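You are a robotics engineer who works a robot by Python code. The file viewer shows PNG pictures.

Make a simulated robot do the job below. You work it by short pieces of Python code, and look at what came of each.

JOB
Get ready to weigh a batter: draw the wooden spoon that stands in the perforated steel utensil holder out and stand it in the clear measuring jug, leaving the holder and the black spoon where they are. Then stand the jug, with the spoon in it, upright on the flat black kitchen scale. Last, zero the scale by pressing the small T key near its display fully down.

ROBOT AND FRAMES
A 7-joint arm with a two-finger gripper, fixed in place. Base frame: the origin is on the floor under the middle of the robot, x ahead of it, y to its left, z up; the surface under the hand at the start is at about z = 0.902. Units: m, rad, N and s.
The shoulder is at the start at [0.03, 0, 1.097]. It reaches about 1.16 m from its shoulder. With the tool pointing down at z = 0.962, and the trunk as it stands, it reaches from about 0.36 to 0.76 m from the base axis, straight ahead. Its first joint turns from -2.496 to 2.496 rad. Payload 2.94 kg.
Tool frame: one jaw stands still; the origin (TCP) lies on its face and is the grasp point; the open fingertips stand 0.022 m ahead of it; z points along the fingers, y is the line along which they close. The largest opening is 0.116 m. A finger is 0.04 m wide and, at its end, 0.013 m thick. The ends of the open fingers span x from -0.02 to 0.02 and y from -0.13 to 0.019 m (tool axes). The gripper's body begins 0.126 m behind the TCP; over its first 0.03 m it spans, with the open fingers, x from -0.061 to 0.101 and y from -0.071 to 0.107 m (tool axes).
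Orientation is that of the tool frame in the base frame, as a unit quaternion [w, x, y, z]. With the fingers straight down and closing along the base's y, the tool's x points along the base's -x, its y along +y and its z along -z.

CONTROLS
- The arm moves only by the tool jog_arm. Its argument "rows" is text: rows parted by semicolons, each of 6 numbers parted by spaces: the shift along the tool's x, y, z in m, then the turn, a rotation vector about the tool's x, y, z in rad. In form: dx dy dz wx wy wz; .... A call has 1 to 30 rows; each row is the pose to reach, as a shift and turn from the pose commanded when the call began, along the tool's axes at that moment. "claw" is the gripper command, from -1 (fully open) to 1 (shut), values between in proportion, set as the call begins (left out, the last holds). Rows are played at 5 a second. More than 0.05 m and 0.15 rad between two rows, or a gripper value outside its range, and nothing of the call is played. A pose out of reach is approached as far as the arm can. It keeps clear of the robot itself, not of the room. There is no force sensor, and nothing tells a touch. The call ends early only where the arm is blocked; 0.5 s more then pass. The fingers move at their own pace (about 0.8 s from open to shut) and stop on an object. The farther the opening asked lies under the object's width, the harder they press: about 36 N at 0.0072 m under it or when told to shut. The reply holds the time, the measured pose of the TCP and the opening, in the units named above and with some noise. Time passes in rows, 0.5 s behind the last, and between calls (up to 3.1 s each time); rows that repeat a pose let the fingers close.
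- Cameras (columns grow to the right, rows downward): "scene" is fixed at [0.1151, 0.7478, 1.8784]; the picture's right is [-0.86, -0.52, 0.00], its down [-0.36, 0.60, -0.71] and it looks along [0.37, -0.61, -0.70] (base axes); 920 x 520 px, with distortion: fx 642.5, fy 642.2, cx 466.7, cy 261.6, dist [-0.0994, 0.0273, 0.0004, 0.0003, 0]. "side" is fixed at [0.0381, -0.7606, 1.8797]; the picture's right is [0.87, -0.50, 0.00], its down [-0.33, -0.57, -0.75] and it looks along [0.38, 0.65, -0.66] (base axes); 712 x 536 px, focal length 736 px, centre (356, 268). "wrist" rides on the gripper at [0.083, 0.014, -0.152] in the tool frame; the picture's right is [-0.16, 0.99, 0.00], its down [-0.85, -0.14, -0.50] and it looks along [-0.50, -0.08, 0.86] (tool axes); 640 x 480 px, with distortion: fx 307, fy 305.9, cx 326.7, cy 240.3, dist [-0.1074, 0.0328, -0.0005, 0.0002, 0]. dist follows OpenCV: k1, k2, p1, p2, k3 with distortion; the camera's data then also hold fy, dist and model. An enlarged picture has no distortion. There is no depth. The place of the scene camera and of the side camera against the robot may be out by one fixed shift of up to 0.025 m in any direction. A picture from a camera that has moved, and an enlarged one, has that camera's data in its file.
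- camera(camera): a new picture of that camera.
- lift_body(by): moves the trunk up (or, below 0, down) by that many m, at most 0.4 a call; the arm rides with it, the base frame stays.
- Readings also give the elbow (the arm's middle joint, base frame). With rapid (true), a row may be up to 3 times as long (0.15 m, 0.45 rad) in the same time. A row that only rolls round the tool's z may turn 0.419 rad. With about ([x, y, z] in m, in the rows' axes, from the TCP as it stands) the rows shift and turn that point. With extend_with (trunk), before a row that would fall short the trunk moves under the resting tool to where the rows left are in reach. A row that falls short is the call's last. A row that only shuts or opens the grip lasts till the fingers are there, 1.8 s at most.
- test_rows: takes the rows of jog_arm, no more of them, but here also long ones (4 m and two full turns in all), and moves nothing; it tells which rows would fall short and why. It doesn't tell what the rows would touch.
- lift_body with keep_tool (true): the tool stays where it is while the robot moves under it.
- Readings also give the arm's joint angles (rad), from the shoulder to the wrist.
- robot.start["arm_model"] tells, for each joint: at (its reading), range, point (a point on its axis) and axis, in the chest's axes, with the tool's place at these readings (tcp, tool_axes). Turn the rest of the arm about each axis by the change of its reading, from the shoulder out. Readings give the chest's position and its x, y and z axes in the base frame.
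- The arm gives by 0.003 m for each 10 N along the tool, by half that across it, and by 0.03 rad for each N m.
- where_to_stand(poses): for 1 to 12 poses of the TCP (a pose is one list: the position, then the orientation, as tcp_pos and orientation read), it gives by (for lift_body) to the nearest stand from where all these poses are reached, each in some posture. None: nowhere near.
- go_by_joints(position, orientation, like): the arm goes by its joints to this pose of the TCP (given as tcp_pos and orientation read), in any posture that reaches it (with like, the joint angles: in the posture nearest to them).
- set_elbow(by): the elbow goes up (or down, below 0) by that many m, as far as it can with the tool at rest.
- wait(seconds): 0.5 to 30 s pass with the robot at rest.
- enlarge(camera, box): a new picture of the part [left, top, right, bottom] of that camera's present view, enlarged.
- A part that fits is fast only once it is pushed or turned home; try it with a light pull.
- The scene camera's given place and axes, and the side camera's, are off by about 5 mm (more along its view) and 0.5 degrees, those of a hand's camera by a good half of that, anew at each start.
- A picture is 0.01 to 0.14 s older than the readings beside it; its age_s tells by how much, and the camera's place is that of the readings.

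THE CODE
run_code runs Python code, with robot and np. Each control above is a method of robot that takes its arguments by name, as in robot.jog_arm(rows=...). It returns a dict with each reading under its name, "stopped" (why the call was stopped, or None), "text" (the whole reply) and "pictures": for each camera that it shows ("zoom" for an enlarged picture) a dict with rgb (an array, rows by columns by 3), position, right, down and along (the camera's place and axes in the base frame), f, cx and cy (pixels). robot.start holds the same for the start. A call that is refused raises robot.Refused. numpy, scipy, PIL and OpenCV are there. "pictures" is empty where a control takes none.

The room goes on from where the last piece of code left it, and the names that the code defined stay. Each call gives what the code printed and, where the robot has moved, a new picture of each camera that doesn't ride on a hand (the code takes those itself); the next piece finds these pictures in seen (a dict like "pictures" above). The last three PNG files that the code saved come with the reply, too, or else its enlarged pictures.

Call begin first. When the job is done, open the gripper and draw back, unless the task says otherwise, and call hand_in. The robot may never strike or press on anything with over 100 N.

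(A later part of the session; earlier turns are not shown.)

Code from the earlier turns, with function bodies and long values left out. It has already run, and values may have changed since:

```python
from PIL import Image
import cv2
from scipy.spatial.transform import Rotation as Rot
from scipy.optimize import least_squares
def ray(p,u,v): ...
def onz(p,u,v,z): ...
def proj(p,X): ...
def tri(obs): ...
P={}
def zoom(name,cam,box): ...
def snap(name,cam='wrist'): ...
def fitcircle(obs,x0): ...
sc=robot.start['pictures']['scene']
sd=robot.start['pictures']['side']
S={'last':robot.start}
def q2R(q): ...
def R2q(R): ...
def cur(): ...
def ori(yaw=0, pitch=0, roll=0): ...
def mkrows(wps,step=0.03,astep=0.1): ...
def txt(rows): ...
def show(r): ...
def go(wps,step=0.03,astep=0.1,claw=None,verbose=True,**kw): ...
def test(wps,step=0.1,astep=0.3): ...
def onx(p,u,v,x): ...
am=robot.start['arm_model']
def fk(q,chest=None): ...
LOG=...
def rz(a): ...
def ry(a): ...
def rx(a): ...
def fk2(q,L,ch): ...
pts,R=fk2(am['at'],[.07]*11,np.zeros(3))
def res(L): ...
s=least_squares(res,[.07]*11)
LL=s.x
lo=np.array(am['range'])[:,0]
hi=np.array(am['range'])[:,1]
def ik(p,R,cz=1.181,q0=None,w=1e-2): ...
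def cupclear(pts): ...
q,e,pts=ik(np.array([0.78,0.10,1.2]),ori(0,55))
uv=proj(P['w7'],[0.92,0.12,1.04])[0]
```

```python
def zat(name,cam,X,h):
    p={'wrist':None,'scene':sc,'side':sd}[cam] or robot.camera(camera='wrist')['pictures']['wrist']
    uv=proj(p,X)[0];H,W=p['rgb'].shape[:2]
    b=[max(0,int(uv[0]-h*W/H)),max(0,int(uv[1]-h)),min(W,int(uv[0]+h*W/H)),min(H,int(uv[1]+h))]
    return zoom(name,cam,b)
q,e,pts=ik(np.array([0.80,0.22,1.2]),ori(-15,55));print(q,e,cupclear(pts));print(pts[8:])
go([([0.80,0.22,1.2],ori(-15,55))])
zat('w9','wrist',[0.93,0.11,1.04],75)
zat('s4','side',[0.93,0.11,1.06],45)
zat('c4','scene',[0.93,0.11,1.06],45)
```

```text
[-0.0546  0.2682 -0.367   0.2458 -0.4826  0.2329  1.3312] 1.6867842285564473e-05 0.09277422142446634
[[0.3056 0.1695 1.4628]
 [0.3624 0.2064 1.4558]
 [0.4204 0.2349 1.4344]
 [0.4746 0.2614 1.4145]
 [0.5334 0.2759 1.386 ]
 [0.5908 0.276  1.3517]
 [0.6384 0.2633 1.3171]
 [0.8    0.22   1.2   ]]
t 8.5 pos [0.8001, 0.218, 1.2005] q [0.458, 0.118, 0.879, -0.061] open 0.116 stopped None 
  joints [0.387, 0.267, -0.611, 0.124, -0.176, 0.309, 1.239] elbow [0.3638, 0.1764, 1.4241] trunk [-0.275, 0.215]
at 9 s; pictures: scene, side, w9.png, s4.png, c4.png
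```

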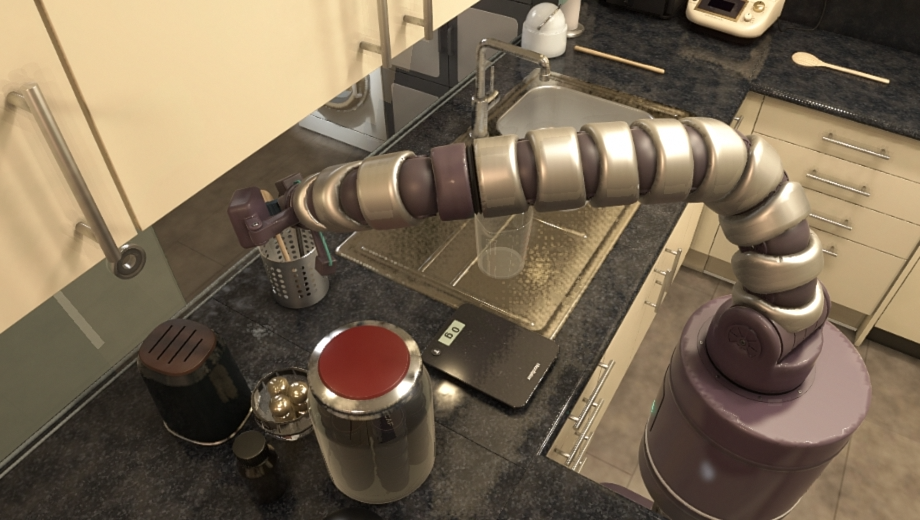

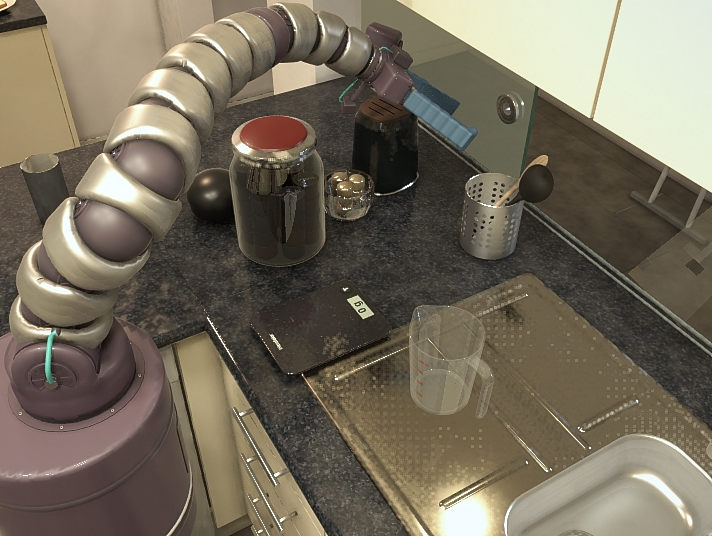

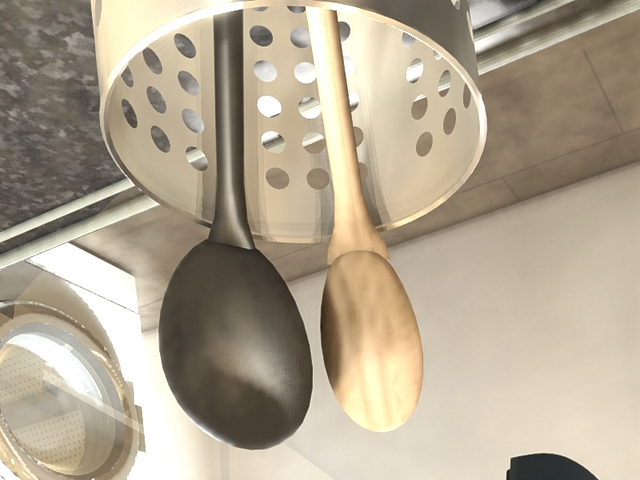

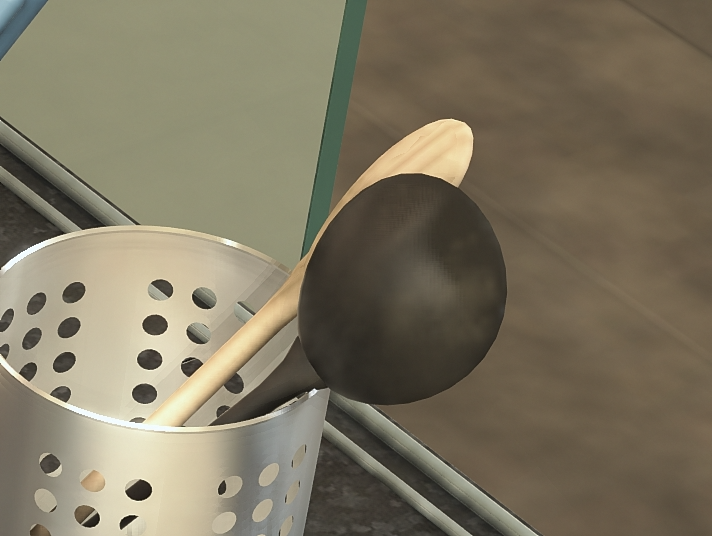

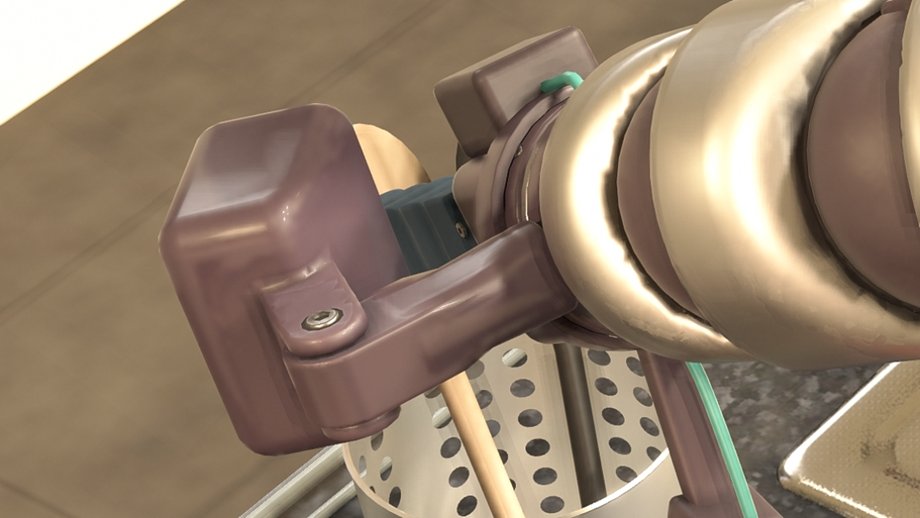

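```python
woodS={'w9':[(321,320),(326,280),(340,256),(375,254),(400,280),(417,325),(423,370),(415,410),(400,427),(380,432),(355,420),(333,380)],
'w8':[(286,300),(300,277),(335,274),(354,300),(361,350),(357,400),(340,440),(305,462),(282,455),(270,430)],
'c2':[(315,120),(322,103),(337,98),(360,108),(378,135),(389,170),(390,198),(355,206),(335,185),(318,152)],
's4':[(335,208),(360,177),(400,143),(430,124),(450,119),(468,125),(473,145),(467,170)],
'w1':[(325,320),(338,355),(344,390),(338,420),(322,427),(305,415)],
'w6':[(312,350),(313,380),(305,410),(290,435),(275,442)]}
blackS={'w9':[(160,325),(168,285),(195,248),(270,262),(300,312),(312,375),(303,420),(280,443),(250,449),(210,432),(175,385)],
'w8':[(94,360),(102,315),(135,265),(165,240),(255,260),(278,305),(288,360),(278,415),(245,455),(195,465),(145,452),(108,412)],
'c2':[(393,120),(402,88),(432,72),(465,88),(481,120),(481,155),(465,190),(425,188),(402,160)],
's4':[(299,310),(312,250),(350,198),(415,173),(465,193),(497,235),(507,290),(490,348),(445,392),(390,404),(335,390),(308,355)],
'w1':[(195,335),(208,298),(240,280),(290,303),(315,335),(323,370),(312,403),(285,413),(240,402),(205,372)],
'w6':[(183,395),(195,360),(225,333),(280,342),(291,380),(280,420),(235,442),(195,428)]}
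def ellres(x,Sil,off):
    c=x[:3];R=Rot.from_rotvec(x[3:6]).as_matrix();ab=x[6:9];r=[]
    for k,pts in Sil.items():
        for u,v in pts:
            o,d=RC[(k,u,v)];o=o+off[k]
            oo=R.T@(o-c)/ab;dd=R.T@d/ab;dd/=np.linalg.norm(dd);m=oo-dd*(oo@dd);n=np.linalg.norm(m)
            r.append((n-1)/np.linalg.norm(m/n/ab))
    return r
RC={(k,u,v):ray(P[k],u,v) for Sil in (woodS,blackS) for k,pts in Sil.items() for u,v in pts}
keys=list(woodS);sig={'w9':.001,'w8':.001,'w1':.004,'w6':.004,'c2':.02,'s4':.02}
def allres(x):
    off={k:x[18+3*i:21+3*i] for i,k in enumerate(keys)}
    return np.r_[ellres(x[:9],woodS,off),ellres(x[9:18],blackS,off),np.concatenate([off[k]/sig[k]*.0005 for k in keys])]
def rv(a,n):
    a=np.array(a)/np.linalg.norm(a);n=np.array(n)-a*(a@n);n/=np.linalg.norm(n);return Rot.from_matrix(np.c_[a,np.cross(n,a),n]).as_rotvec()
for n0 in ([-.39,.81,.44],[-.9,-.2,.4]):
  x0=np.r_[.95,.12,1.07,rv([.46,-.24,.85],n0),.037,.022,.007,.92,.078,1.07,rv([.25,-.45,.85],[-.7,-.5,.2]),.04,.028,.008,np.zeros(18)]
  s=least_squares(allres,x0);x=s.x;print('cost',s.cost,np.abs(s.fun).max())
  for o in (0,9): print(x[o:o+3],x[o+6:o+9],'\n',Rot.from_rotvec(x[o+3:o+6]).as_matrix().T)
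  print(x[18:].reshape(-1,3))
  S.setdefault('fits',[]).append(x)
```

```text
cost 2.2969933616014827e-05 0.0014506512787916856
[0.9463 0.1126 1.0722] [0.0363 0.0195 0.004 ] 
 [[ 0.5506 -0.2483  0.797 ]
 [ 0.3214  0.9442  0.0721]
 [-0.7704  0.2165  0.5997]]
[0.9148 0.0706 1.0732] [0.0385 0.036  0.    ] 
 [[ 0.4401 -0.3941  0.8068]
 [ 0.0391  0.9061  0.4213]
 [-0.8971 -0.1538  0.4142]]
[[-0.0006 -0.0009  0.    ]
 [ 0.0006  0.0011  0.0001]
 [ 0.0017 -0.0154 -0.0113]
 [-0.002  -0.0068 -0.0033]
 [-0.0001 -0.0008 -0.0021]
 [-0.0004 -0.0012  0.0002]]
cost 2.2970667107448816e-05 0.0014527769144118696
[0.9463 0.1126 1.0722] [ 0.0363  0.0195 -0.004 ] 
 [[ 0.5506 -0.2483  0.797 ]
 [ 0.3211  0.9443  0.0723]
 [-0.7705  0.2162  0.5996]]
[0.9148 0.0706 1.0733] [ 0.0385  0.036  -0.    ] 
 [[ 0.4402 -0.3959  0.8059]
 [ 0.0401  0.9053  0.4228]
 [-0.897  -0.1538  0.4144]]
[[-0.0006 -0.0009  0.    ]
 [ 0.0006  0.0011  0.0001]
 [ 0.0017 -0.0154 -0.0113]
 [-0.002  -0.0068 -0.0033]
 [-0.0001 -0.0008 -0.0021]
 [-0.0004 -0.0012  0.0002]]
at 9 s; pictures: none, as the robot has not moved
```

```python
x=S['fits'][0];OFF={k:x[18+3*i:21+3*i] for i,k in enumerate(keys)}
wh={'w9':[(321,10),(330,80),(340,150),(348,205)],'w8':[(352,5),(346,70),(339,140),(332,210)],'s4':[(165,415),(220,363),(275,312)],'c2':[(385,232),(403,275),(423,322)],'w6':[(326,252),(315,295),(305,325)],'w1':[(299,210),(303,250),(306,285)]}
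bh={'w9':[(228,15),(229,100),(230,190)],'w8':[(263,35),(247,110),(228,190)],'s4':[(235,413),(275,385)],'c2':[(455,215),(462,265),(470,310)],'w6':[(282,278),(268,305)],'w1':[(265,230),(262,260)]}
def fitline(H,x0,OFF=None,z0=1.0):
    rs=[(ray(P[k],u,v),k) for k in H for u,v in H[k]]
    def f(x):
        c=np.array([x[0],x[1],z0]);a=np.array([x[2],x[3],1]);r=[]
        for (o,d),k in rs:
            n=np.cross(a,d);n/=np.linalg.norm(n);r.append((o+(OFF[k] if OFF else 0)-c)@n)
        return r
    s=least_squares(f,x0);x=s.x;a=np.array([x[2],x[3],1]);return np.array([x[0],x[1],z0]),a/np.linalg.norm(a),np.abs(s.fun).max()
wl=fitline(wh,[.9,.13,.6,-.3],OFF);bl=fitline(bh,[.88,.1,.5,-.5],OFF);print(wl,bl)
for z in (0.91,0.95,1.0,1.03,1.05,1.07,1.1):
    print(z,wl[0]+wl[1]*(z-1)/wl[1][2],bl[0]+bl[1]*(z-1)/bl[1][2])
Q={k:dict(P[k],position=P[k]['position']+OFF[k]) for k in OFF}
print('rim',fitcircle([(Q['w9'],[(100,110),(112,60),(160,20),(230,5),(330,3),(420,35),(470,85),(485,135),(460,185),(400,225),(290,242),(170,205),(115,160)]),
(Q['w8'],[(163,160),(175,105),(230,42),(290,8),(490,5),(535,45),(547,90),(525,160),(450,220),(380,247),(280,256),(180,205)]),
(Q['c2'],[(328,275),(345,314),(400,330),(470,316),(515,285),(527,250),(505,213),(420,200),(350,233)]),
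(Q['s4'],[(5,265),(60,237),(140,226),(230,243),(285,268),(280,415),(180,431),(90,414),(20,378)])],[.88,.14,1.03,.06]))
print('wood tip',tri([(Q['w9'],383,432),(Q['w8'],303,462),(Q['c2'],333,98),(Q['s4'],465,123)]))
print('wood neck',tri([(Q['w9'],357,252),(Q['w8'],323,272),(Q['c2'],374,210)]))
print('black neck',tri([(Q['w9'],232,244),(Q['w8'],217,241),(Q['c2'],451,196),(Q['s4'],312,362)]))
print([ (k,P[k]['f'],P[k]['position']) for k in ('w8','w9')])
```

```text
(array([0.8951, 0.1369, 1.    ]), array([ 0.5537, -0.2667,  0.7888]), np.float64(0.0010011053944757125)) (array([0.8748, 0.1107, 1.    ]), array([ 0.4156, -0.4416,  0.7952]), np.float64(0.0012651908723752643))
0.91 [0.8319 0.1674 0.91  ] [0.8278 0.1607 0.91  ]
0.95 [0.86   0.1538 0.95  ] [0.8487 0.1385 0.95  ]
1.0 [0.8951 0.1369 1.    ] [0.8748 0.1107 1.    ]
1.03 [0.9161 0.1268 1.03  ] [0.8905 0.094  1.03  ]
1.05 [0.9302 0.12   1.05  ] [0.9009 0.0829 1.05  ]
1.07 [0.9442 0.1133 1.07  ] [0.9114 0.0718 1.07  ]
1.1 [0.9653 0.1031 1.1   ] [0.9271 0.0552 1.1   ]
rim (array([0.8745, 0.135 , 1.0354, 0.0588]), np.float64(0.0024848786384908186))
wood tip (array([0.9634, 0.1034, 1.102 ]), [0.0005, 0.0009, 0.0007, 0.0011])
wood neck (array([0.9286, 0.1215, 1.043 ]), [0.001, 0.0002, 0.0008])
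black neck (array([0.8981, 0.087 , 1.0422]), [0.0007, 0.0001, 0.0004, 0.0004])
[('w8', 900.2, array([0.6073, 0.1136, 1.2215])), ('w9', 899.2, array([0.6369, 0.2756, 1.22  ]))]
at 9 s; pictures: none, as the robot has not moved
```

```python
r=go([([0.78,0.16,1.2],ori(-12,55))],claw=0.6)
r=robot.wait(seconds=0.6);S['last']=r;show(r)
p=snap('w10');T,R=cur()
zat('s5','side',T-0.05*R[:,2],55)
zoom('w11','wrist',[230,130,420,290])
for k in ('w11',):
    im=Image.open(k+'.png').convert('RGB');a=np.array(im)
    for y in (0,0.013,0.019,-0.024,-0.037):
        for xx in (-.02,.02):
            for z in (0.022,0,-0.02):
                u,v=proj(P[k],T+R@[xx,y,z])[0];cv2.circle(a,(int(u),int(v)),2,(255,0,0) if xx>0 else (0,255,0),-1)
    Image.fromarray(a).save('o.png')
```

```text
t 10.2 pos [0.7814, 0.1596, 1.1999] q [0.459, 0.09, 0.883, -0.047] open 0.0235 stopped None 
  joints [0.122, 0.19, -0.487, 0.314, -0.007, 0.131, 1.026] elbow [0.3315, 0.1849, 1.4642] trunk [-0.275, 0.215]
t 10.8 pos [0.7814, 0.1596, 1.1999] q [0.459, 0.09, 0.883, -0.047] open 0.0235 stopped None 
  joints [0.124, 0.19, -0.487, 0.314, -0.007, 0.131, 1.026] elbow [0.3315, 0.1849, 1.4642] trunk [-0.275, 0.215]
at 11 s; pictures: scene, side, s5.png, w11.png, o.png
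```

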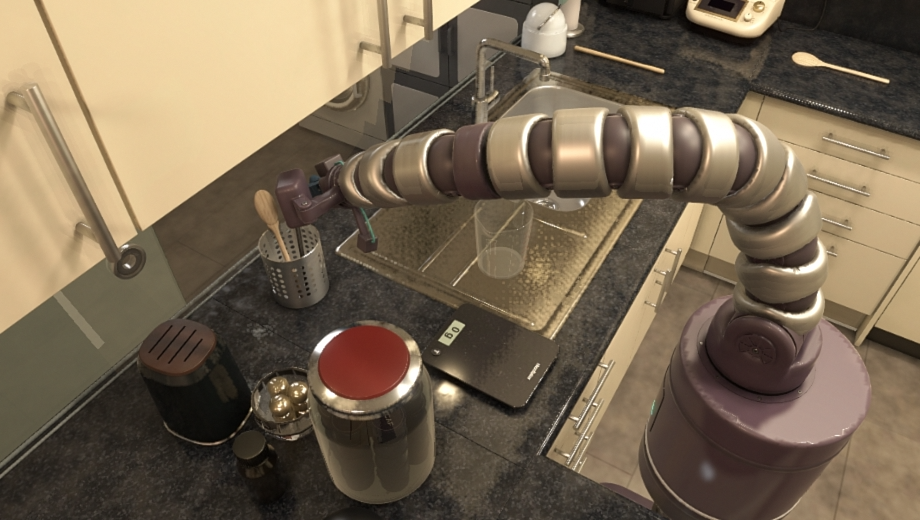

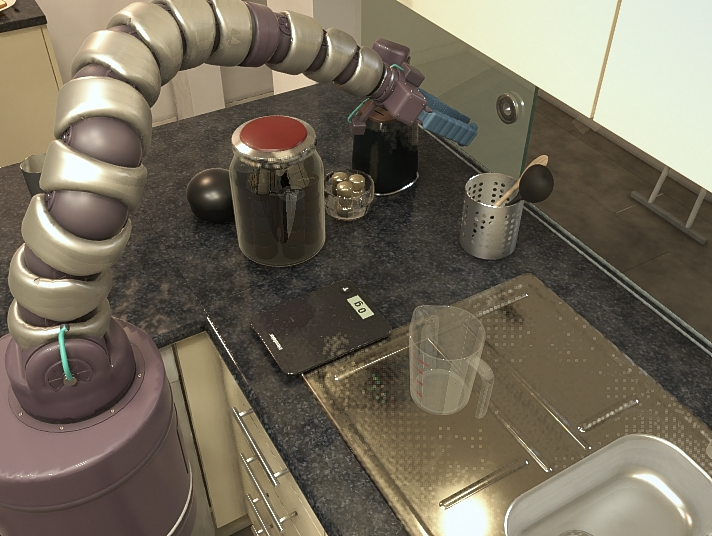

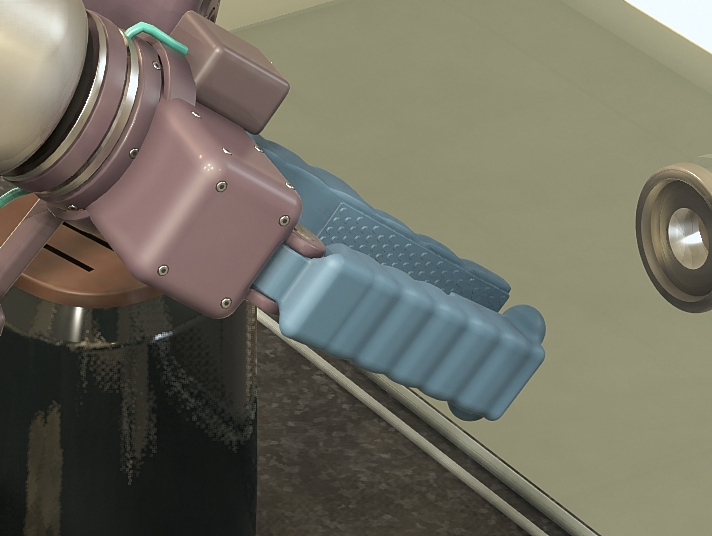

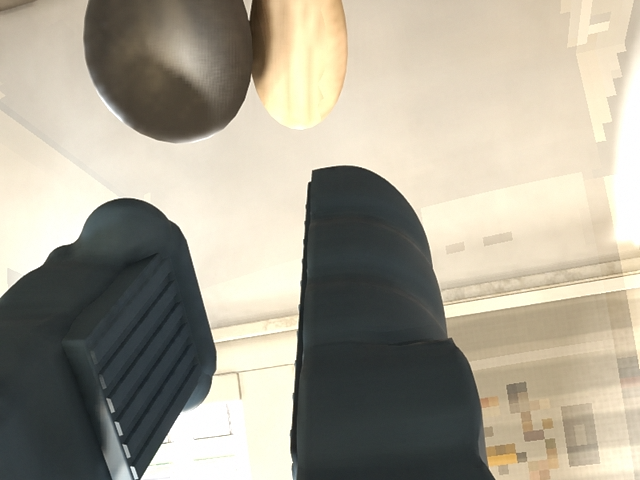

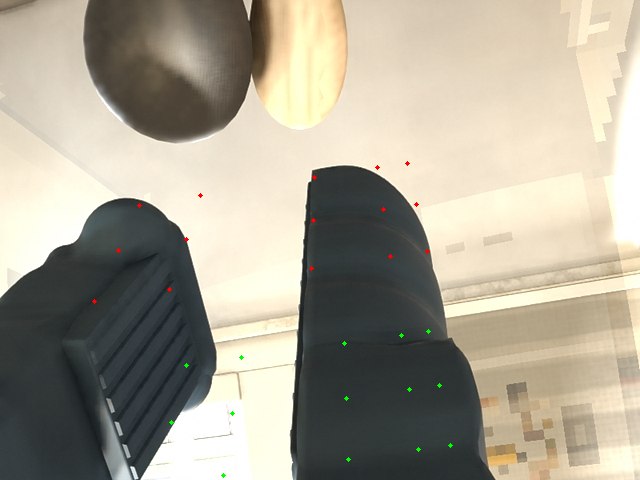

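```python
T,R=cur()
def totool(X):return R.T@(X-T)
for nm,a,b in [('bulb+x',(468,403),(125,235))]:
    X,e=tri([(dict(P['s5'],position=P['s5']['position']+OFF['s4']),*a),(P['w11'],*b)]);print(nm,totool(X),e)
print(proj(dict(P['s5'],position=P['s5']['position']+OFF['s4']),[T+R@[-.02,0,.022]]))
go([([0.73,0.08,1.16],ori(-12,55))])
go([([0.73,0.08,1.16],ori(-12,55,-50))],astep=0.14,claw=0.82)
T,R=cur()
zat('s6','side',T-0.05*R[:,2],55)
zoom('w12','wrist',[230,130,420,290])
```

```text
bulb+x [ 0.0202 -0.0367  0.0059] [0.0003, 0.0003]
[[521.6645 283.5077]]
t 12.2 pos [0.7286, 0.08, 1.1591] q [0.458, 0.094, 0.883, -0.049] open 0.0235 stopped None 
  joints [-0.014, 0.157, -0.438, 0.459, 0.009, -0.007, 0.986] elbow [0.3036, 0.1764, 1.4672] trunk [-0.275, 0.215]
t 14.8 pos [0.7286, 0.0818, 1.1607] q [0.397, -0.289, 0.838, -0.238] open 0.0102 stopped None 
  joints [-0.003, 0.155, -0.454, 0.457, -0.433, -0.009, 0.578] elbow [0.3049, 0.1768, 1.4634] trunk [-0.275, 0.215]
at 15 s; pictures: scene, side, s6.png, w12.png
```

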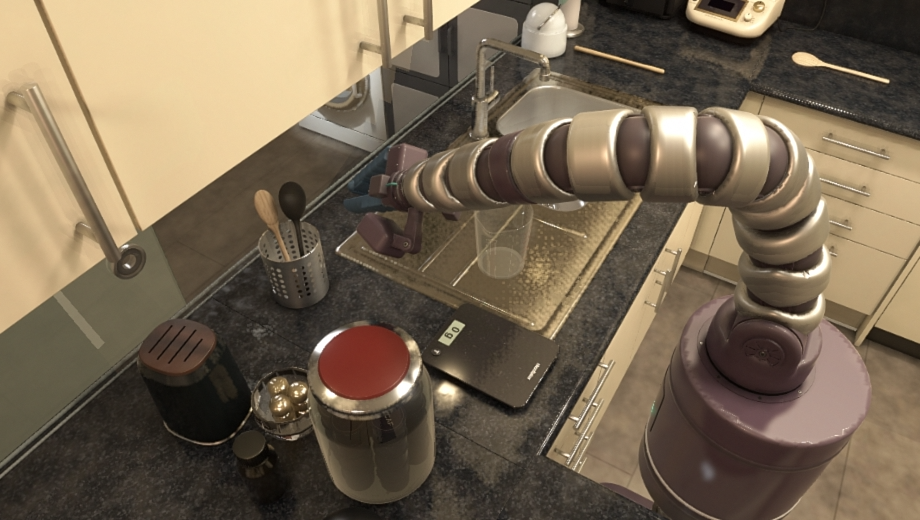

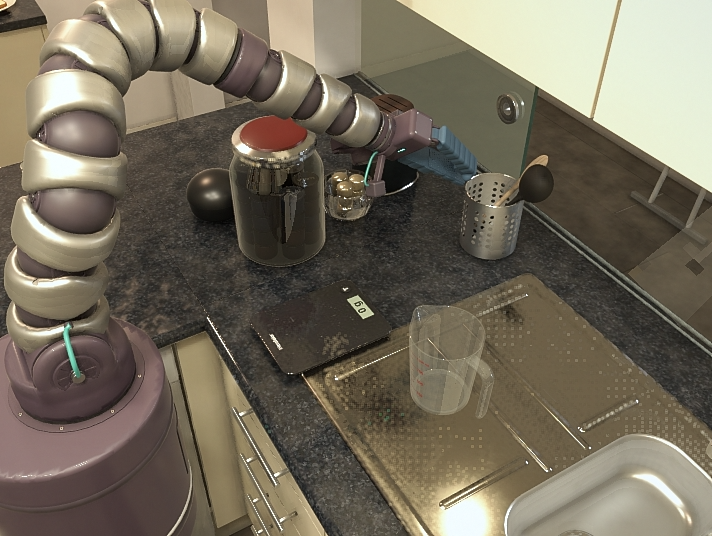

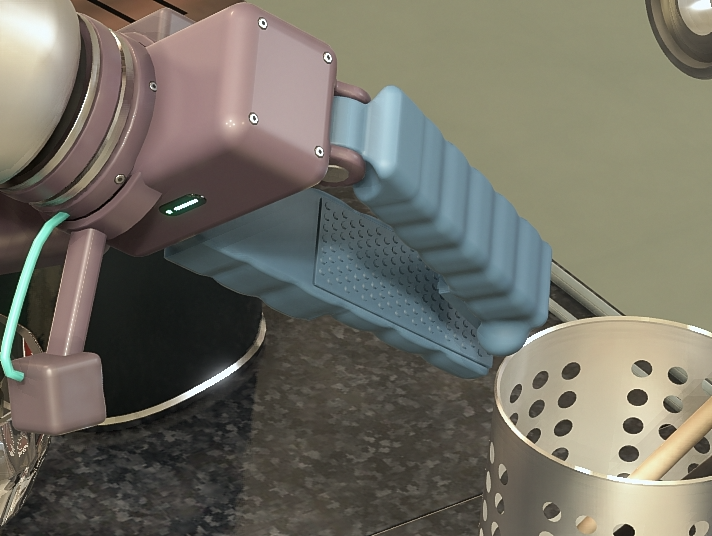

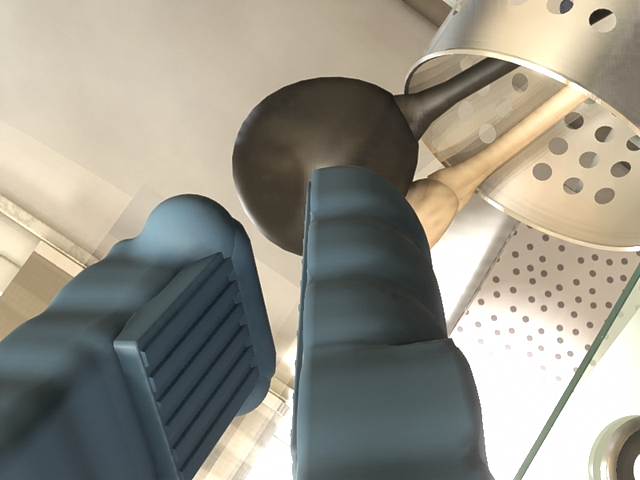

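```python
T,R=cur()
def ontoolx(p,u,v,xx,T,R):
    o,d=ray(p,u,v);o=R.T@(o-T);d=R.T@d;return o+d*(xx-o[0])/d[0]
print('fixed');
for uv in [(312,170),(345,166),(385,182),(415,215),(432,265),(445,335),(472,375),(485,450),(303,260),(295,420)]: print(ontoolx(P['w12'],*uv,0.017,T,R))
pw=snap('w13')
for uv in [(394,340),(408,390),(412,440),(316,300),(310,450)]: print(ontoolx(pw,*uv,0.017,T,R))
print('moving o=0.0102')
for uv in [(185,194),(220,203),(236,235),(150,215),(118,242),(65,283),(5,337),(222,253),(116,342),(140,343)]: print(ontoolx(P['w12'],*uv,0.02,T,R))
a=pw['rgb'].copy()
for y in np.arange(-.1,.05,.01):
    for z in np.arange(-.12,.03,.02):
        u,v=proj(pw,T+R@[.02,y,z])[0]
        if 0<u<640 and 0<v<480: cv2.circle(a,(int(u),int(v)),1,(255,0,0) if abs(y)>1e-6 else (0,255,0),-1)
Image.fromarray(a).resize((1280,960)).save('o.png')
```

```text
fixed
[ 0.017  -0.0007  0.0356]
[0.017  0.0066 0.0347]
[0.017  0.0146 0.0215]
[0.017  0.0191 0.0025]
[ 0.017   0.0202 -0.019 ]
[ 0.017   0.0197 -0.0417]
[ 0.017   0.0221 -0.0527]
[ 0.017   0.0214 -0.0686]
[ 0.017  -0.0016 -0.0096]
[ 0.017  -0.0014 -0.0574]
[ 0.017   0.0211 -0.0951]
[ 0.017   0.0217 -0.1103]
[ 0.017   0.0202 -0.1215]
[ 0.017  -0.001  -0.0745]
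[ 0.017  -0.0008 -0.1217]
moving o=0.0102
[ 0.02   -0.027   0.0249]
[ 0.02   -0.0186  0.0164]
[ 0.02   -0.0137 -0.0011]
[ 0.02   -0.0329  0.0159]
[ 0.02   -0.0372  0.0044]
[ 0.02   -0.0437 -0.0107]
[ 0.02   -0.0492 -0.0279]
[ 0.02   -0.0156 -0.0081]
[ 0.02   -0.0292 -0.035 ]
[ 0.02   -0.0252 -0.0364]
at 15 s; pictures: w13.png, o.png
```

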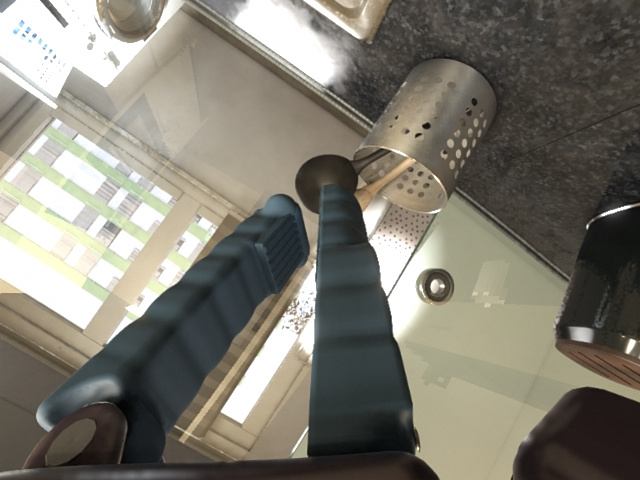

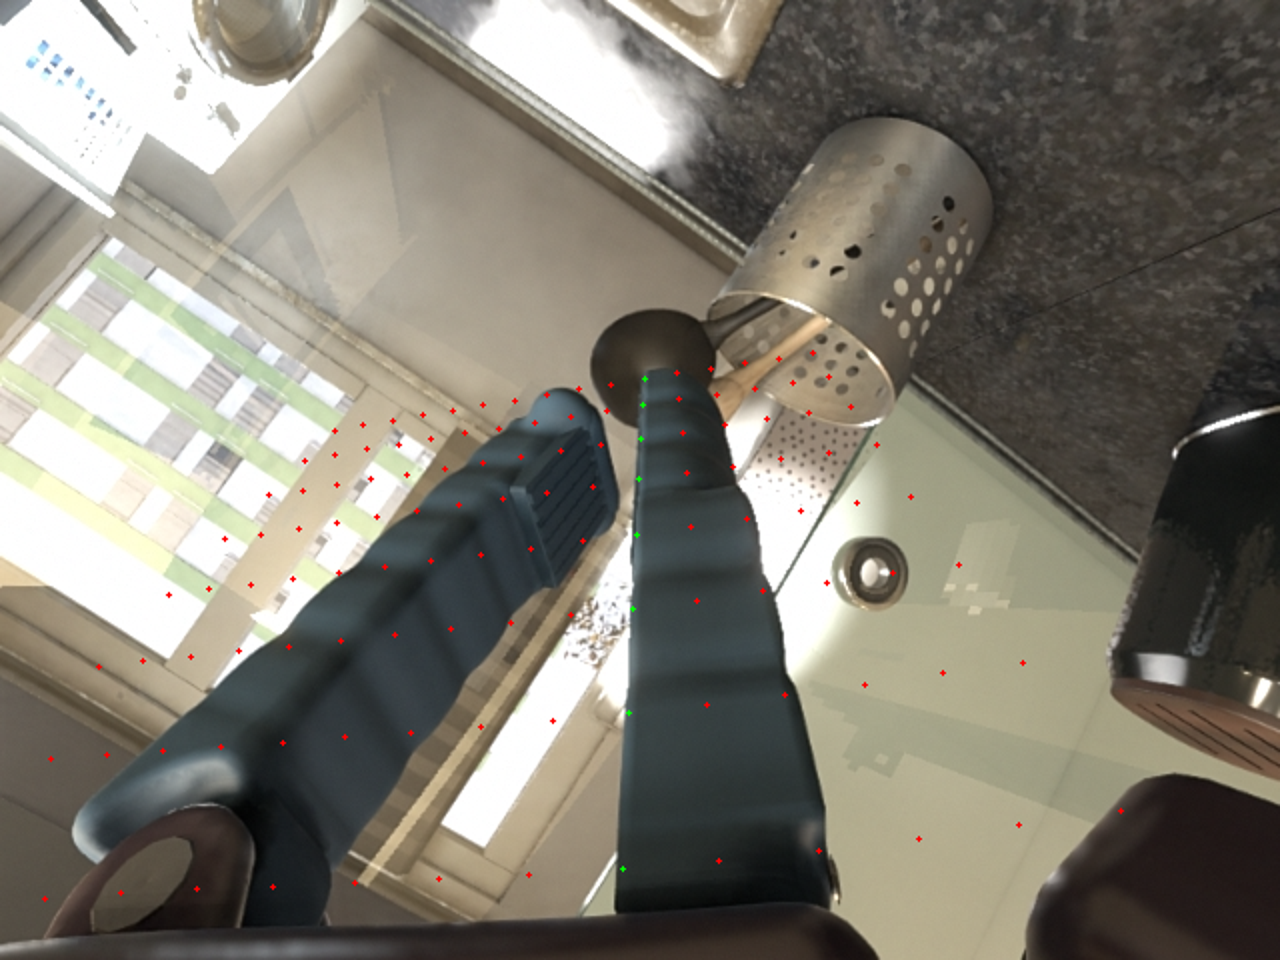

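```python
from scipy.spatial import cKDTree
def poly_pts(poly,xs,ds=0.003):
    poly=np.array(poly);pp=[]
    for a,b in zip(poly,np.roll(poly,-1,0)):
        n=max(1,int(np.linalg.norm(b-a)/ds));pp+= [a+(b-a)*i/n for i in range(n)]
    pp=np.array(pp);c=[]
    for xx in xs:c.append(np.c_[np.full(len(pp),xx),pp])
    return np.vstack(c)
def grip_pts(o):
    fx=poly_pts([(-.001,.022),(.008,.022),(.015,.014),(.0195,.0),(.021,-.05),(.022,-.126),(-.001,-.126)],np.linspace(-.02,.02,9))
    cyl=[(-.0225+.012*np.cos(t),.005+.012*np.sin(t)) for t in np.linspace(0,np.pi,6)]
    mv=np.vstack([poly_pts(cyl+[(-.049,-.028),(-.06,-.06),(-.073,-.105),(-.045,-.115),(-.025,-.036)],np.linspace(-.02,.02,9)),
        poly_pts([(-.0225+.009*np.cos(t),.005+.009*np.sin(t)) for t in np.linspace(0,2*np.pi,9)[:-1]],[-.027,.027])])
    piv=np.array([0,-.055,-.125]);mv=(mv-piv)@rx((o-.0102)/.13).T+piv
    return fx,mv
print(grip_pts(.022)[1][:3])
HC=np.array([0.8745,0.135]);HR=0.0585;HZ=1.0354
wa=wl[1];wneck=wl[0]+wa*(1.045-1)/wa[2]
ba=bl[1];bneck=bl[0]+ba*(1.042-1)/ba[2]
x=S['fits'][0]
def ellpts(c,R,ab):
    u=np.random.RandomState(0).randn(4000,3);u/=np.linalg.norm(u,axis=1)[:,None];return c+(u*ab)@R.T
Bb=ellpts(x[9:12],Rot.from_rotvec(x[12:15]).as_matrix(),np.array([.039,.036,.008]))
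Wb=ellpts(x[0:3],Rot.from_rotvec(x[3:6]).as_matrix(),np.array([.0365,.02,.006]))
tB=cKDTree(Bb);tW=cKDTree(Wb)
def dblack(X):
    s_=np.clip((X-bneck)@ba,-.17,0);d=np.linalg.norm(X-bneck-s_[:,None]*ba,axis=1)-np.interp(s_,[-.02,-.008,0],[.0058,.008,.012])
    return min(d.min(),tB.query(X)[0].min())
def dhold(X):
    r=np.hypot(*(X[:,:2]-HC).T);return (np.hypot(r-HR+.0005,np.maximum(0,X[:,2]-HZ))-.001).min()
def evalg(yaw,pit,roll,dn,zt,xo,o=.021):
    # dn: handle point below neck; zt: tool z of the handle; xo: tool x of handle point
    R=ori(yaw,pit,roll);G=wneck-wa*dn;T=G-R@np.array([xo,-.0055-.003,zt])
    fx,mv=GP;X=np.vstack([fx,mv])@R.T+T
    return dhold(X),dblack(X),tW.query(X)[0].min(),T,R
GP=grip_pts(.021)
out=[]
for flip in (0,180):
 for yaw in (-40,-30,-20,-10,0):
  for pit in (30,38,46,54,62,70):
    d=ori(yaw,pit)[:,2];yv=np.cross(wa,d);yv/=np.linalg.norm(yv)
    R_=ori(yaw,pit);roll=np.degrees(np.arctan2(-yv@R_[:,0],yv@R_[:,1]))
    if abs(roll)>90: roll-=180*np.sign(roll)
    for dn in (.015,.02,.025,.03,.035,.04,.05):
      for zt in (0.0,.004):
        h,b,w,T_,R_=evalg(yaw,pit,roll-flip,dn,zt,0);out.append((min(h,b),h,b,w,flip,yaw,pit,roll,dn,zt))
out.sort(reverse=True)
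for o in out[:12]+[o for o in out if o[4]==0][:5]:print(np.array(o))
```

```text
[[-0.02   -0.0225  0.0085]
 [-0.02   -0.0239  0.0119]
 [-0.02   -0.0254  0.0153]]
[ -0.0007  -0.0007   0.0031   0.0011 180.     -40.      54.      -8.7233
   0.02     0.004 ]
[ -0.0007  -0.0007   0.0026   0.0047 180.     -40.      62.      -8.8302
   0.025    0.    ]
[ -0.0007  -0.0007   0.0006   0.0005 180.     -40.      54.      -8.7233
   0.015    0.004 ]
[ -0.0008  -0.0008   0.0039   0.0007 180.     -40.      62.      -8.8302
   0.02     0.004 ]
[ -0.0008  -0.0008   0.0031   0.0011 180.     -40.      54.      -8.7233
   0.02     0.    ]
[ -0.0008  -0.0008   0.0008   0.0003 180.     -40.      46.      -8.7853
   0.015    0.    ]
[ -0.0008  -0.0008   0.0005   0.0005 180.     -40.      38.      -9.0223
   0.015    0.004 ]
[ -0.0008  -0.0008   0.0018   0.0006 180.     -40.      62.      -8.8302
   0.015    0.004 ]
[ -0.0008  -0.0008   0.0028   0.0005 180.     -30.      70.      -2.764
   0.02     0.    ]
[ -0.0008  -0.0008   0.0007   0.0005 180.     -10.      46.       9.6568
   0.015    0.    ]
[ -0.0008  -0.0008   0.0007   0.0004 180.     -30.      54.      -2.6325
   0.015    0.004 ]
[ -0.0008  -0.0008   0.0003   0.0003 180.     -20.      30.       3.7904
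   0.015    0.    ]
[ -0.0009  -0.0009   0.0004   0.0265   0.     -10.      46.       9.6568
   0.05     0.    ]
[ -0.0009  -0.0009   0.0009   0.0256   0.     -10.      54.       9.5846
   0.05     0.    ]
[-0.0009 -0.0009  0.0003  0.0169  0.      0.     54.     15.4695  0.04
  0.004 ]
[-0.0009 -0.0009  0.0026  0.0253  0.      0.     54.     15.4695  0.05
  0.004 ]
[-0.0009 -0.0009  0.0007  0.0129  0.      0.     62.     15.5802  0.035
  0.    ]
at 15 s; pictures: none, as the robot has not moved
```

```python
from scipy.optimize import differential_evolution
def dhold_s(X):
    r=np.hypot(*(X[:,:2]-HC).T);dz=X[:,2]-HZ;dr=HR-.0012-r
    d=np.where(dz>0,np.hypot(dr,dz),np.where(dr>0,dr,np.maximum(dr,dz)))
    return d
def geval(v,flip,zt,o=.019,full=False):
    yaw,pit,roll,dn=v
    R=ori(yaw,pit,roll-flip);G=wneck-wa*dn;T=G-R@np.array([0,-.0055-.003,zt])
    fx,mv=GP;Xf=fx@R.T+T;Xm=mv@R.T+T
    at=R.T@wa
    r=(dhold_s(Xf).min(),dhold_s(Xm).min(),dblack(Xf[fx[:,2]>-.07]),dblack(Xm[mv[:,2]>-.07]))
    if full:return np.array(r),at,tW.query(np.vstack([Xf,Xm]))[0].min(),T
    return -min(r)+max(0,abs(at[1])-.08)*.1
GP=grip_pts(.019)
for flip in (180,0):
  for zt in (0.002,0.008,0.012):
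    s=differential_evolution(geval,[(-45,15),(35,85),(-30,30),(0.018,.06)],args=(flip,zt),seed=0,maxiter=25,popsize=10,tol=1e-4,polish=False)
    print(flip,zt,s.x,geval(s.x,flip,zt,full=True))
```

```text
180 0.002 [-8.4891 54.088  14.5081  0.0453] (array([ 0.0002, -0.0033, -0.0034,  0.0384]), array([ 0.9975, -0.0701,  0.0128]), np.float64(0.018642742656693613), array([0.8975, 0.1261, 1.0087]))
180 0.008 [-12.825   64.2143  12.7689   0.0308] (array([-0.0003, -0.0008, -0.0007,  0.0375]), array([ 0.9772, -0.0809,  0.1963]), np.float64(0.007105849951612303), array([0.8999, 0.1236, 1.0225]))
180 0.012 [-13.7985  65.3008  12.1744   0.0246] (array([0.0007, 0.0007, 0.0007, 0.0345]), array([ 0.9729, -0.0801,  0.2167]), np.float64(0.005443497878265771), array([0.8998, 0.123 , 1.029 ]))
0 0.002 [-5.7871 40.6377 13.0714  0.0454] (array([-0.0018, -0.002 ,  0.0311, -0.002 ]), array([-0.9749,  0.0113, -0.2223]), np.float64(0.02200150862744864), array([0.9025, 0.142 , 1.012 ]))
0 0.008 [-44.4688  36.769   -7.2982   0.0392] (array([-0.0035,  0.005 ,  0.0354, -0.0036]), array([-0.9559,  0.0768, -0.2835]), np.float64(0.016001959049398676), array([0.9068, 0.1421, 1.0198]))
0 0.012 [-37.6579  62.115   -2.9146   0.0245] (array([-0.002 ,  0.0091,  0.0361, -0.002 ]), array([-0.9837,  0.0773,  0.1626]), np.float64(0.0033997784152864693), array([0.9097, 0.1416, 1.0309]))
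at 15 s; pictures: none, as the robot has not moved
```

```python
GP=grip_pts(.116)
def heval(v,zt,full=False):
    yaw,pit,roll,dn=v
    R=ori(yaw,pit,roll-180);G=wneck-wa*dn;T=G-R@np.array([0,-.0055-.003,zt])
    fx,mv=GP;Xf=fx@R.T+T;Xm=mv@R.T+T
    at=R.T@wa
    r=(dhold_s(Xf).min(),dblack(Xf[fx[:,2]>-.07]),tW.query(Xf)[0].min())
    if full:return np.array(r),at,T,np.abs(np.hypot(*(Xm[Xm[:,2]<1.05][:,:2]-HC).T)).min()
    return -min(r)+max(0,abs(at[1])-.05)*.1
for zt in (0.012,0.016,0.019):
  for yb in ((-40,-25),(-25,-10)):
    s=differential_evolution(heval,[yb,(40,75),(-30,30),(0.018,.06)],args=(zt,),seed=0,maxiter=25,popsize=10,tol=1e-4,polish=False)
    print(zt,s.x,heval(s.x,zt,full=True))
test([([0.73,0.08,1.16],ori(-12,55,-115)),([0.73,0.08,1.16],ori(-12,55,-175))])
```

```text
0.012 [-39.9271  40.3051  -5.9815   0.035 ] (array([0.0059, 0.0058, 0.0148]), array([ 0.9751, -0.0495, -0.2162]), array([0.8964, 0.1291, 1.0271]), np.float64(0.10482261927467934))
0.012 [-24.8512  40.1013   3.4448   0.0341] (array([0.0039, 0.0039, 0.0139]), array([ 0.977 , -0.0495, -0.2075]), array([0.8968, 0.1265, 1.0269]), np.float64(0.10393621168944665))
0.016 [-39.8685  40.2433  -5.8544   0.0339] (array([0.0077, 0.0076, 0.0138]), array([ 0.9748, -0.0511, -0.2171]), array([0.895 , 0.1305, 1.031 ]), np.float64(0.1075800938242451))
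0.016 [-24.9555  41.959    3.3677   0.0324] (array([0.0057, 0.0052, 0.0125]), array([ 0.9832, -0.0497, -0.1757]), array([0.8951, 0.1273, 1.031 ]), np.float64(0.1054568649103569))
0.019 [-39.8959  40.0028  -5.9351   0.0337] (array([0.0094, 0.0094, 0.0136]), array([ 0.9739, -0.0501, -0.2212]), array([0.8937, 0.1316, 1.0335]), np.float64(0.11022584011643669))
0.019 [-24.7067  44.7407   3.3147   0.0307] (array([0.007 , 0.0061, 0.011 ]), array([ 0.9907, -0.0465, -0.1277]), array([0.8936, 0.1279, 1.0339]), np.float64(0.10561065377816824))
every row is in reach
at 15 s; pictures: scene, side
```

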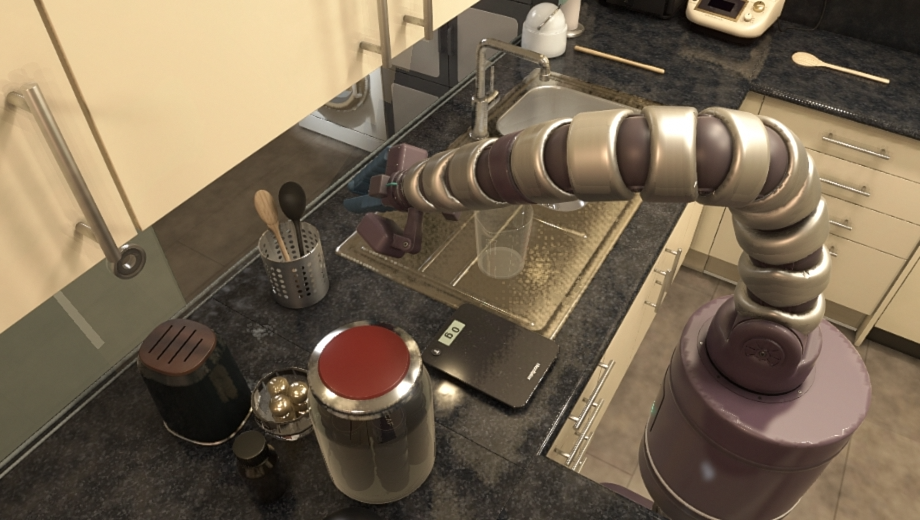

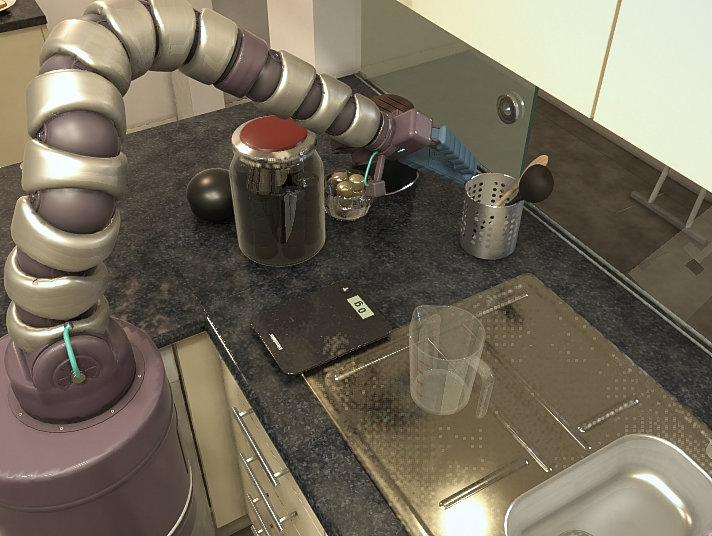

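```python
go([([0.73,0.08,1.16],ori(-12,55,-115)),([0.73,0.08,1.16],ori(-12,55,-178))],astep=0.14)
for v in ([-28,44,1,.033],[-25,48,2,.032],[-22,50,4,.032]):
    c,at,Th,_=heval(v,.015,full=True);Rh=ori(v[0],v[1],v[2]-180);print(v,c,at,Th)
    for b in (0,.06,.1):
        q,e,pts=ik(Th-b*Rh[:,2],Rh);print('  ',b,q,round(e,4),round(cupclear(pts),3))
v=[-25,46,2,.032];c,at,Th,_=heval(v,.015,full=True);Rh=ori(v[0],v[1],v[2]-180);print(c)
test([(Th-.08*Rh[:,2],Rh),(Th,Rh),(Th+[.008,.024,0],Rh)])
snap('w14')
```

```text
t 18.7 pos [0.7305, 0.0807, 1.1599] q [0.039, 0.881, -0.107, 0.459] open 0.0102 stopped None 
  joints [0.07, 0.143, -0.531, 0.443, -1.428, -0.035, -0.56] elbow [0.3, 0.1841, 1.4518] trunk [-0.275, 0.215]
[-28, 44, 1, 0.033] [0.006  0.0049 0.013 ] [ 0.9892 -0.0418 -0.1408] [0.8951 0.1279 1.0297]
   0 [-0.1988  0.4932 -0.1036  0.0497 -0.662   0.3443 -2.0027] 0.0001 0.173
   0.06 [-0.1963  0.4186 -0.1404  0.1306 -0.6509  0.3258 -1.8819] 0.0 0.125
   0.1 [-0.2194  0.3797 -0.1503  0.1658 -0.6286  0.3226 -1.843 ] 0.0 0.101
[-25, 48, 2, 0.032] [0.0054 0.0038 0.012 ] [ 0.9971 -0.0271 -0.0711] [0.8951 0.1273 1.0296]
   0 [-0.1609  0.4613 -0.1342  0.1157 -0.7823  0.2837 -1.8309] 0.0001 0.172
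   0.06 [-0.1811  0.3927 -0.1627  0.1884 -0.7733  0.2692 -1.7135] 0.0 0.136
   0.1 [-0.214   0.3542 -0.1704  0.2241 -0.7524  0.2651 -1.6724] 0.0 0.12
[-22, 50, 4, 0.032] [0.0053 0.003  0.012 ] [ 0.9989 -0.0299 -0.0372] [0.8947 0.1268 1.0289]
   0 [-0.1373  0.4434 -0.1489  0.1529 -0.8642  0.2444 -1.7094] 0.0 0.171
   0.06 [-0.1649  0.3761 -0.1759  0.2243 -0.8641  0.2299 -1.5837] 0.0 0.143
   0.1 [-0.2017  0.3374 -0.1835  0.2611 -0.8469  0.2245 -1.5379] 0.0 0.132
[0.0051 0.0041 0.0119]
every row is in reach
at 19 s; pictures: scene, side, w14.png
```

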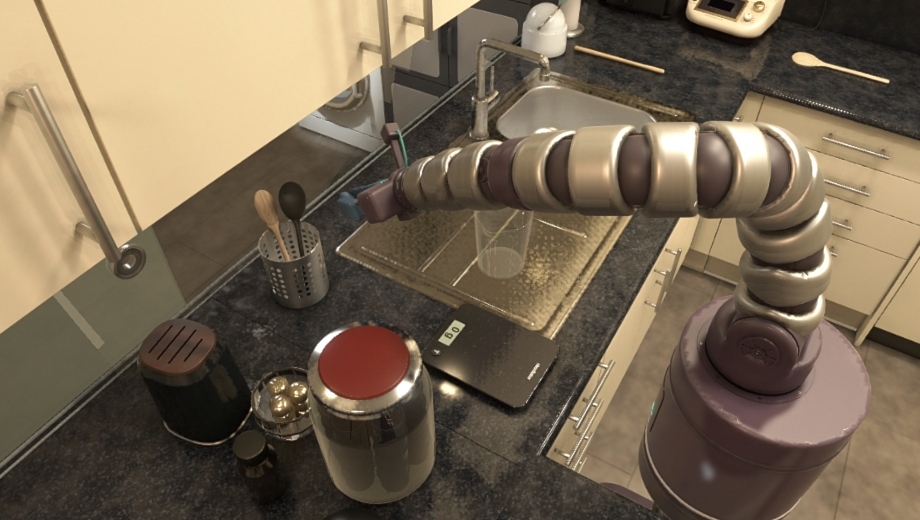

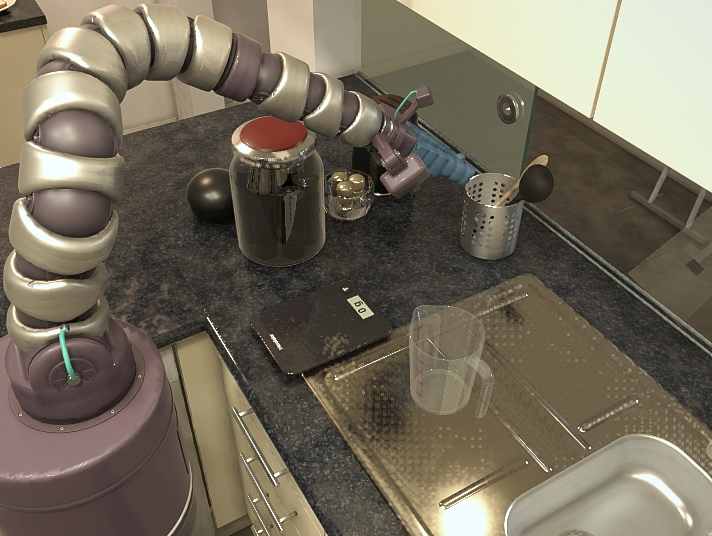

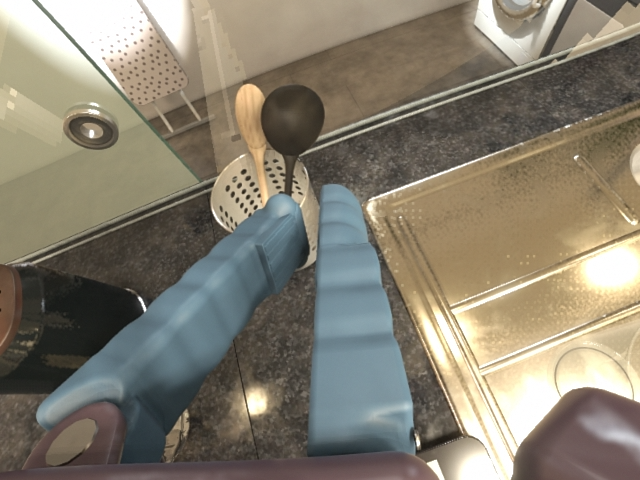

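```python
go([(Th-.13*Rh[:,2],Rh),(Th-.08*Rh[:,2],Rh)],step=.02,claw=-1)
def overlay(name,sets,out='o.png'):
    a=P[name]['rgb'].copy()
    for X,c in sets:
        for u,v in proj(P[name],X):
            if abs(u)<5000 and abs(v)<5000: cv2.circle(a,(int(round(u)),int(round(v))),1,c,-1)
    Image.fromarray(a).save(out)
th=np.linspace(0,2*np.pi,60)
rimP=np.c_[HC[0]+.0588*np.cos(th),HC[1]+.0588*np.sin(th),np.full(60,HZ)]
def line(a,b,n=20):return np.linspace(a,b,n)
zat('w15','wrist',[0.90,0.125,1.04],100)
fx=GP[0]
overlay('w15',[(rimP,(255,0,0)),(line(wneck,wneck-.15*wa),(0,0,255)),(line(bneck,bneck-.15*ba),(0,255,0)),(fx[fx[:,2]>0.013]@Rh.T+Th,(255,0,255))])
```

```text
t 21.6 pos [0.8455, 0.1482, 1.0852] q [0.081, 0.895, -0.218, 0.382] open 0.1161 stopped None 
  joints [-0.621, 0.374, 0.166, 0.194, -0.976, 0.265, -1.826] elbow [0.4441, 0.1823, 1.3882] trunk [-0.275, 0.215]
at 22 s; pictures: scene, side, w15.png, o.png
```

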